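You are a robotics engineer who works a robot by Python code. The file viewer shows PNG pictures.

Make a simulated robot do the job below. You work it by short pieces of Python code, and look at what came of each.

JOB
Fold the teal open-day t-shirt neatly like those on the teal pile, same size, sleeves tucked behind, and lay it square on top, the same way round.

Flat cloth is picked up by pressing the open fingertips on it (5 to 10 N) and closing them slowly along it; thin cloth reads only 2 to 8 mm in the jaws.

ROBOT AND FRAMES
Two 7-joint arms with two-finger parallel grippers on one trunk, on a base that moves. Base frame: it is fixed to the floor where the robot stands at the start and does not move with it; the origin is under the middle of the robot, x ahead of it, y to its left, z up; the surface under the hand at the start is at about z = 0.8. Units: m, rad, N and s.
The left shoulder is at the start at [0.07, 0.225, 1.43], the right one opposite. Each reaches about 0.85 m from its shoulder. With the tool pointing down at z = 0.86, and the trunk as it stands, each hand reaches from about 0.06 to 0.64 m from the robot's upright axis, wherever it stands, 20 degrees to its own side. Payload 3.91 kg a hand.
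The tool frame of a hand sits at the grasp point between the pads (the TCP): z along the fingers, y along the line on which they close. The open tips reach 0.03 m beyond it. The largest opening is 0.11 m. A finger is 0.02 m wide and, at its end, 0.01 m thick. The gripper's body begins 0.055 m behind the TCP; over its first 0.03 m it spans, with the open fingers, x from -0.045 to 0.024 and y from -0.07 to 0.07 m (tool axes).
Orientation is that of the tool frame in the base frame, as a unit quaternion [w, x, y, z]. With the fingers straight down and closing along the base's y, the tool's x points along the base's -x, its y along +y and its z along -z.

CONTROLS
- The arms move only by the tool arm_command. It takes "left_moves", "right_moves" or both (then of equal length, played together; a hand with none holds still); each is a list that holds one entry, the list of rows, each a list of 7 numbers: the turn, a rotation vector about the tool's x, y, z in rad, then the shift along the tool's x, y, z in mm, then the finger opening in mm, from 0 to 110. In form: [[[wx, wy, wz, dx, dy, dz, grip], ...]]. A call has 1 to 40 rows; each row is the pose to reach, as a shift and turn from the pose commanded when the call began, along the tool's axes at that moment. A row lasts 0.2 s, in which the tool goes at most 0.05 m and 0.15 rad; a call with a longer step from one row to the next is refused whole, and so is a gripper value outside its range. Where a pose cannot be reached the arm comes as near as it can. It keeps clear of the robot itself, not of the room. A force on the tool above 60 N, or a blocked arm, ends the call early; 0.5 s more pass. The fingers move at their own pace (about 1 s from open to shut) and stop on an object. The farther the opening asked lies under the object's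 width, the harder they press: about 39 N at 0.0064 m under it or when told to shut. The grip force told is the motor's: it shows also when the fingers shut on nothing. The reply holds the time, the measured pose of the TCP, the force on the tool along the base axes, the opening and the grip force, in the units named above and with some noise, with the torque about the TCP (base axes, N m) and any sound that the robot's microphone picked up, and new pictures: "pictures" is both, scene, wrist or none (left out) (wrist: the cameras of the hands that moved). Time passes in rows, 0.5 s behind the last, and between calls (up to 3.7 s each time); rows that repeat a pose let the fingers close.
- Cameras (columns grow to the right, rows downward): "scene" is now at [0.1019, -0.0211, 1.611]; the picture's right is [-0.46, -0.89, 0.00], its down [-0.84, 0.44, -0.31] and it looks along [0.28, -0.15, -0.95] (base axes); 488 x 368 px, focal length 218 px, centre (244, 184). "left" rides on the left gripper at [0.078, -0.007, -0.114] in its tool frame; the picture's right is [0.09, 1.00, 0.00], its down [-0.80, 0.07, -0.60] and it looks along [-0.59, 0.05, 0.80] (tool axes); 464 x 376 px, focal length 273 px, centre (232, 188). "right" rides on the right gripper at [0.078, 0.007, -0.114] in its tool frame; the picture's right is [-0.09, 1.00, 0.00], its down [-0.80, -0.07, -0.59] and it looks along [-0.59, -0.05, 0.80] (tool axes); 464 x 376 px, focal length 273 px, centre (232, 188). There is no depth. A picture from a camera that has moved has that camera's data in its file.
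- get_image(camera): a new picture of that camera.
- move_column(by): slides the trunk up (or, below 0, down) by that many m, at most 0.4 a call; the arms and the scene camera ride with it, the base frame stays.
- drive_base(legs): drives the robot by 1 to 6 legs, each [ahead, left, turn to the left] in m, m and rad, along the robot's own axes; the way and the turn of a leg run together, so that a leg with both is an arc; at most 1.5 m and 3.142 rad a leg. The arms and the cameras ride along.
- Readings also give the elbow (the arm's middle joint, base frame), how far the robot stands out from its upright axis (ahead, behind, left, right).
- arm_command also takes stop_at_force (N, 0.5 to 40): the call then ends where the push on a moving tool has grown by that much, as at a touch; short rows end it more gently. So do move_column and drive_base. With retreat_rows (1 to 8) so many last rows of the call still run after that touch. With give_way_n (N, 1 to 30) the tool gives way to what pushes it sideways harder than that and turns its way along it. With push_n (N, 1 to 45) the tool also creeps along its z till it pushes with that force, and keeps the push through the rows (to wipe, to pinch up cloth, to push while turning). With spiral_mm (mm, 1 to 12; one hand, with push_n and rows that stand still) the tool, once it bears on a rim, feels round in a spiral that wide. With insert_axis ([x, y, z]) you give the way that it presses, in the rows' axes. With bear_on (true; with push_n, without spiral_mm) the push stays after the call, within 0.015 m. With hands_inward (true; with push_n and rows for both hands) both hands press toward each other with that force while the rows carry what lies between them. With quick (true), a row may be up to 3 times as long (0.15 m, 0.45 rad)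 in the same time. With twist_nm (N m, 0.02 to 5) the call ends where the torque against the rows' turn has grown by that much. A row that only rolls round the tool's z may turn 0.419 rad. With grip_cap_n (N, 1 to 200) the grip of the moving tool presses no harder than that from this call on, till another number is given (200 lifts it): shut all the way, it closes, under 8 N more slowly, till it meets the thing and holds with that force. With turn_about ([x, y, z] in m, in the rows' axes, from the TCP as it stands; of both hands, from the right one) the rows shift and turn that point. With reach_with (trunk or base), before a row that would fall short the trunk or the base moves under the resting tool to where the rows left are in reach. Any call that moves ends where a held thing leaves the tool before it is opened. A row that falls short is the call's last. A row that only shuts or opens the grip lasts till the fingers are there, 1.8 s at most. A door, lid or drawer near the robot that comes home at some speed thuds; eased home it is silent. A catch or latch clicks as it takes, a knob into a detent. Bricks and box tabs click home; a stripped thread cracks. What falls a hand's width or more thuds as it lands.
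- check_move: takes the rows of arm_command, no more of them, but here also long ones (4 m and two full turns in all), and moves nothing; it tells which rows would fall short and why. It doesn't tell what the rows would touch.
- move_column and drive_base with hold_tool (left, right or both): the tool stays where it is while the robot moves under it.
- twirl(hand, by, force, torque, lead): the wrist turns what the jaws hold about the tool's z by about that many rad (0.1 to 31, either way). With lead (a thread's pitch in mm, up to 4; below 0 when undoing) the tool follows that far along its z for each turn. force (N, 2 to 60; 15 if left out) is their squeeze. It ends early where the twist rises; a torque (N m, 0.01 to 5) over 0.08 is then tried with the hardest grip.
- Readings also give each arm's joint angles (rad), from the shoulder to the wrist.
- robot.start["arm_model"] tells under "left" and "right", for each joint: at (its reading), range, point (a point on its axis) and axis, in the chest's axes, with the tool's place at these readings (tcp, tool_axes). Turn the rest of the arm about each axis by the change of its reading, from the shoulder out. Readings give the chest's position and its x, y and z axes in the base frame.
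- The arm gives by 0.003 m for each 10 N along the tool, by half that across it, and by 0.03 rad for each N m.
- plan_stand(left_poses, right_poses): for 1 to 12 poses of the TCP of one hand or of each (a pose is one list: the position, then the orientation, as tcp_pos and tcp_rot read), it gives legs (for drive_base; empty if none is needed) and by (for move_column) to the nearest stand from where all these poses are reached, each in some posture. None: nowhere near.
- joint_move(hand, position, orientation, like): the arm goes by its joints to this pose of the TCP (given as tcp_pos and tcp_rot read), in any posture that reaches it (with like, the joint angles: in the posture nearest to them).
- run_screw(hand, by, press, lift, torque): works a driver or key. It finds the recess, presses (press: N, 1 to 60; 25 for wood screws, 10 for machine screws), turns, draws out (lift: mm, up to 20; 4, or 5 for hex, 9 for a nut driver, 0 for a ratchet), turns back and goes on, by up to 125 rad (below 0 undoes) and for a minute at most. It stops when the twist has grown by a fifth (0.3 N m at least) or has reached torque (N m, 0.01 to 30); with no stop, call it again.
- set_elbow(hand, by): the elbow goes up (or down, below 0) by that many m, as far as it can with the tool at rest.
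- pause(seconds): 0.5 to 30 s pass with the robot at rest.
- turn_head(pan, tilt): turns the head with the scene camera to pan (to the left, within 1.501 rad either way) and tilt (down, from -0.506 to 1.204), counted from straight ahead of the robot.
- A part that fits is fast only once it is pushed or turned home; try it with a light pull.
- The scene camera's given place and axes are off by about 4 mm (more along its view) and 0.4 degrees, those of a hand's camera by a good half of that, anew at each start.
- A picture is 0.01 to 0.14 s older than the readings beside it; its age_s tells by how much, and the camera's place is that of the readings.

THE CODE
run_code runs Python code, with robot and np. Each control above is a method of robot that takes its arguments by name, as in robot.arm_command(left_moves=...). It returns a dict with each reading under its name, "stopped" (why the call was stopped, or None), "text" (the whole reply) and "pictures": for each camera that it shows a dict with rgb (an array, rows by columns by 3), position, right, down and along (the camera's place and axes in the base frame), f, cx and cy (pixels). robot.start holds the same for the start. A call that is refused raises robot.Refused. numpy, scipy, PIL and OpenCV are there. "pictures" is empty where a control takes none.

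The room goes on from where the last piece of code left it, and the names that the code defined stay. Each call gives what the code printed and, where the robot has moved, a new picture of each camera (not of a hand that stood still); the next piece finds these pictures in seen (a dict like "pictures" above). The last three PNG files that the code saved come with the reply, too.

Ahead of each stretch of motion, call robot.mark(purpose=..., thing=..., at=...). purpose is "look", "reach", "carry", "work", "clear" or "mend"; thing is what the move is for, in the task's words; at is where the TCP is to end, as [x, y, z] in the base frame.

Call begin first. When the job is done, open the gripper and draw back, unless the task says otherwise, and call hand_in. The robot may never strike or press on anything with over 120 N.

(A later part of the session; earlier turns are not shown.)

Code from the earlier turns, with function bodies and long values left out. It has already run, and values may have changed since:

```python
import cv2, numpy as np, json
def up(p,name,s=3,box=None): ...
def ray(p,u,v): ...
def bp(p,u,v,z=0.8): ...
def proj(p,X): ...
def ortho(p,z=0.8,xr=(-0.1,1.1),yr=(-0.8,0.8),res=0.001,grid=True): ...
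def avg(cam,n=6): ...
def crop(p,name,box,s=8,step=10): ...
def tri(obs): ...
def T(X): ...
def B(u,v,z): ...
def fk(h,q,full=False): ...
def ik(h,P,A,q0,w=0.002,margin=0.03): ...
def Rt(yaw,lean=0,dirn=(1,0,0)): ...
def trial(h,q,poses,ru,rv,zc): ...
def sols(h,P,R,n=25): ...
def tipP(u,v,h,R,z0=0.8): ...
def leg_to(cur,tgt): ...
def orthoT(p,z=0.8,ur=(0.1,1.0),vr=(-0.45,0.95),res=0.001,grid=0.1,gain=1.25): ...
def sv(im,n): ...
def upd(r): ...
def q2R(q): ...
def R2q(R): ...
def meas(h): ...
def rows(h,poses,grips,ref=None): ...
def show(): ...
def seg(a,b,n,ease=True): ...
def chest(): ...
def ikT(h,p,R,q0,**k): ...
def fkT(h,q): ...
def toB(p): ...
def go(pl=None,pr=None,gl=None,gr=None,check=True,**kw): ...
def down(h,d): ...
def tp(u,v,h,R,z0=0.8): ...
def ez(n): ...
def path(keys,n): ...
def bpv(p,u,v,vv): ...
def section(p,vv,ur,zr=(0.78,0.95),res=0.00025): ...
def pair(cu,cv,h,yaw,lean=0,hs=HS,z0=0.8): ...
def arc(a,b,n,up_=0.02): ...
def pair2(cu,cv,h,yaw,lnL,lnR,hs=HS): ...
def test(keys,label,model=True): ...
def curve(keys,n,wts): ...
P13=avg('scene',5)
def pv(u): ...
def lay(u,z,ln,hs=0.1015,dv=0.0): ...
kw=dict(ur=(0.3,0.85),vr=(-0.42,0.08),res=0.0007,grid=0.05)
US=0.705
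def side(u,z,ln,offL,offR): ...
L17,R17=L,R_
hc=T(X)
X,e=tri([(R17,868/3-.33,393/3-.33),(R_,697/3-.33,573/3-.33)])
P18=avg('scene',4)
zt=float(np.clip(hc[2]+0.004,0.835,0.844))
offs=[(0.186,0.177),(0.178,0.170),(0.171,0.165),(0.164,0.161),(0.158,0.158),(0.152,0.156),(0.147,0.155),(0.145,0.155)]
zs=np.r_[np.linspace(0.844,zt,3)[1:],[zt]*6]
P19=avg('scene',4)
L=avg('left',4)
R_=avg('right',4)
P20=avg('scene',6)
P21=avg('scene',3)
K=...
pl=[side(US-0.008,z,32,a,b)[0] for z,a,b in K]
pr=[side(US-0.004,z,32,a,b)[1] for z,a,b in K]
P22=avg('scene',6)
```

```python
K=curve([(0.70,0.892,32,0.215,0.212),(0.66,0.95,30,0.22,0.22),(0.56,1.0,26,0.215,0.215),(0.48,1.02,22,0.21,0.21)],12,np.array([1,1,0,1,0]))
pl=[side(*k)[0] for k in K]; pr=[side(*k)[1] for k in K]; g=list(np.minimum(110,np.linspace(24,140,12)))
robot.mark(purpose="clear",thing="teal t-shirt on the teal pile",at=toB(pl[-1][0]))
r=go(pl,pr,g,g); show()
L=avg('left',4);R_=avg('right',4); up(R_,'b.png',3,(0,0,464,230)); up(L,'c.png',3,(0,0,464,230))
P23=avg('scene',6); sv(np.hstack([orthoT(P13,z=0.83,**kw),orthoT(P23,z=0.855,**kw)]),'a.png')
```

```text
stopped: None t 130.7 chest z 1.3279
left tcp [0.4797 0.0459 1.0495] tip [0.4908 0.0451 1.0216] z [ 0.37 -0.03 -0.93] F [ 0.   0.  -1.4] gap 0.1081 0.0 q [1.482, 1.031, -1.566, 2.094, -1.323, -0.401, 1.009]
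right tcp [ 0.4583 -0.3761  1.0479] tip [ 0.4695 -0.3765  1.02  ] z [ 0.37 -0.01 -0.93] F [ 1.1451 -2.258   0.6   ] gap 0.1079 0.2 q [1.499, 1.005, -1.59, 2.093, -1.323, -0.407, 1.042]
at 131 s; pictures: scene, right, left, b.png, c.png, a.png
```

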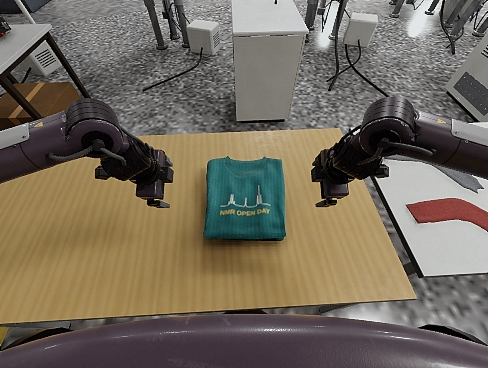

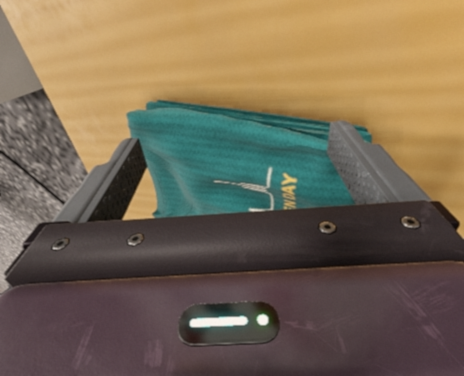

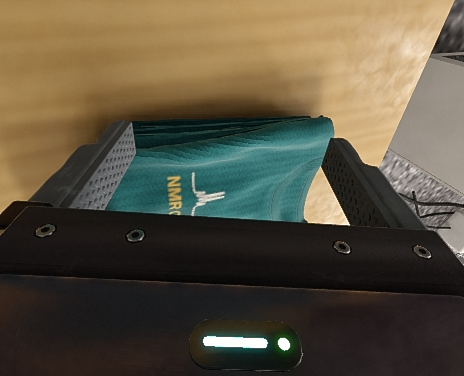

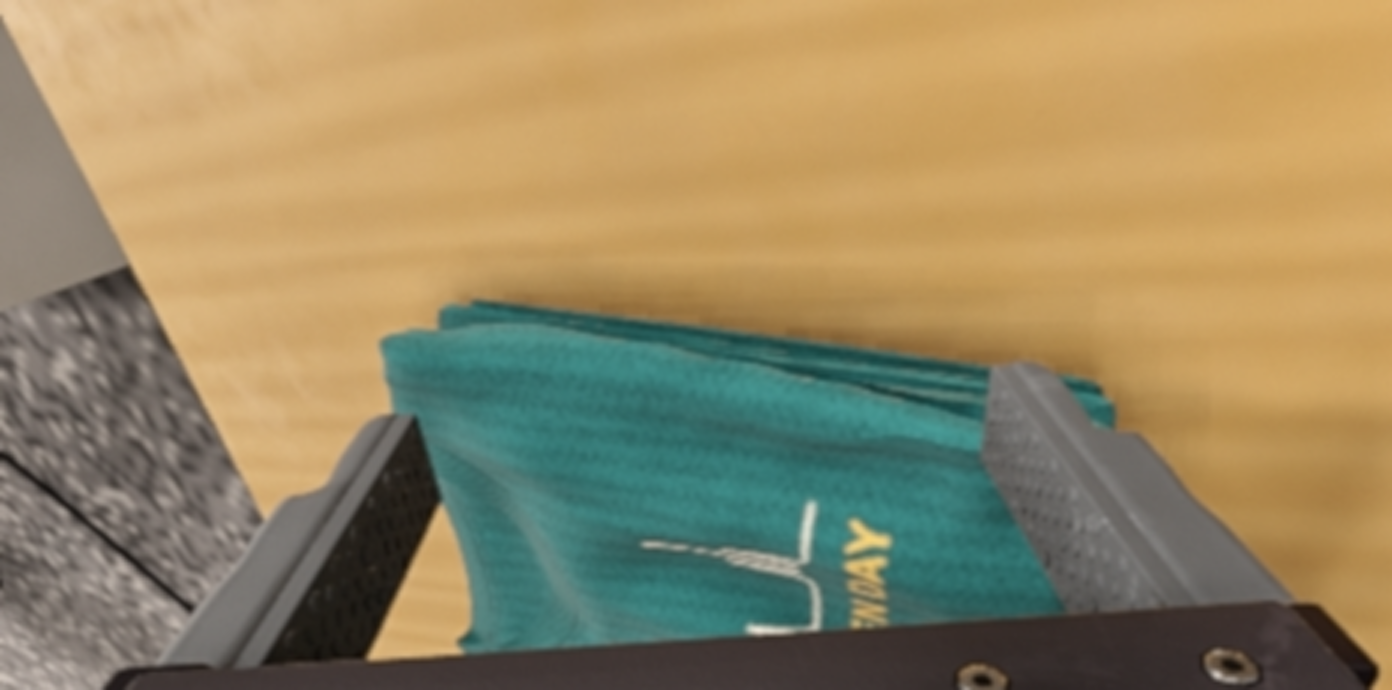

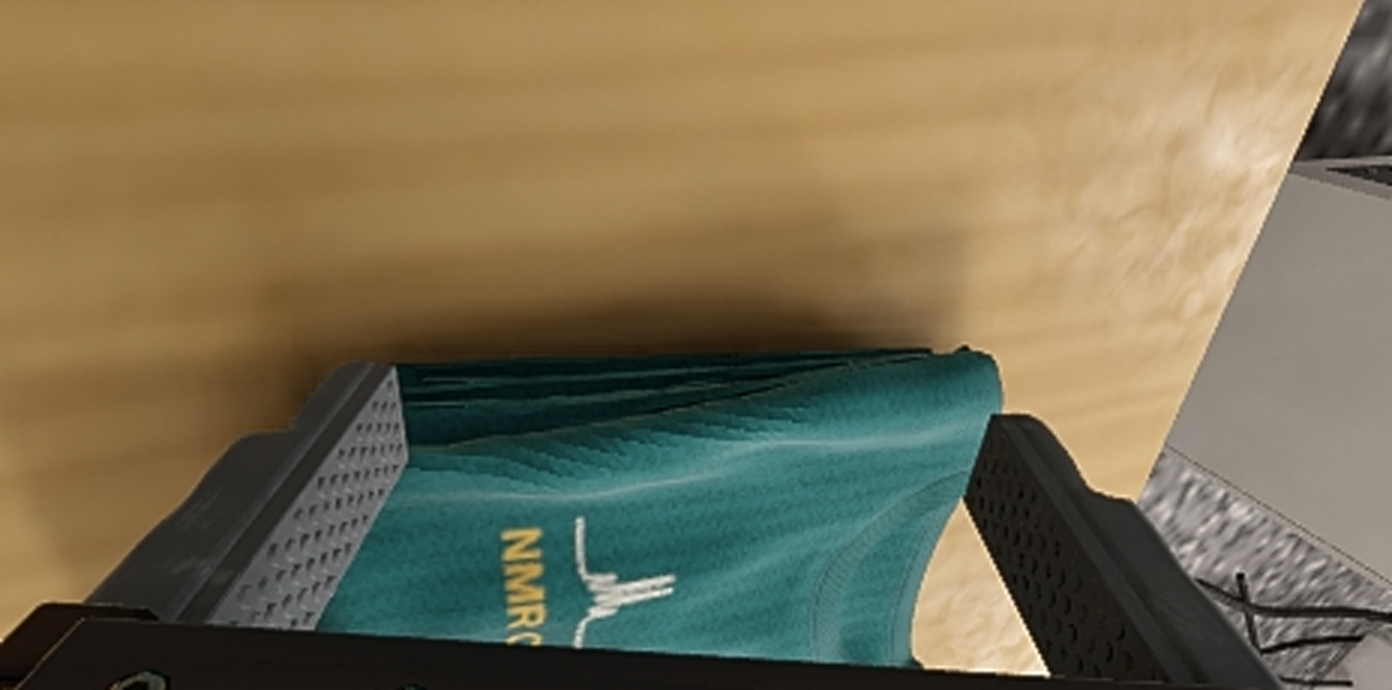

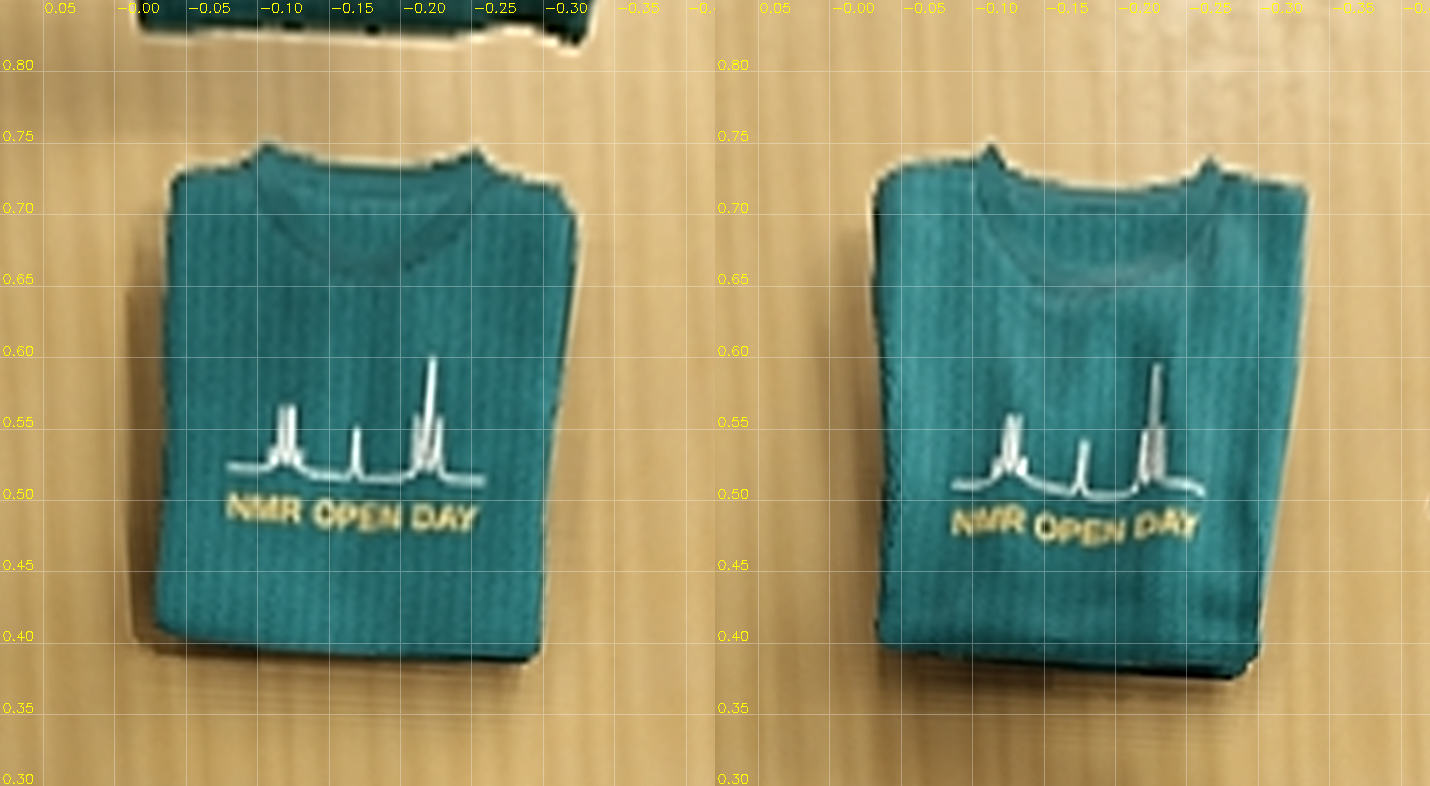

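Request:
hand_in()

```text
Handed in.
```

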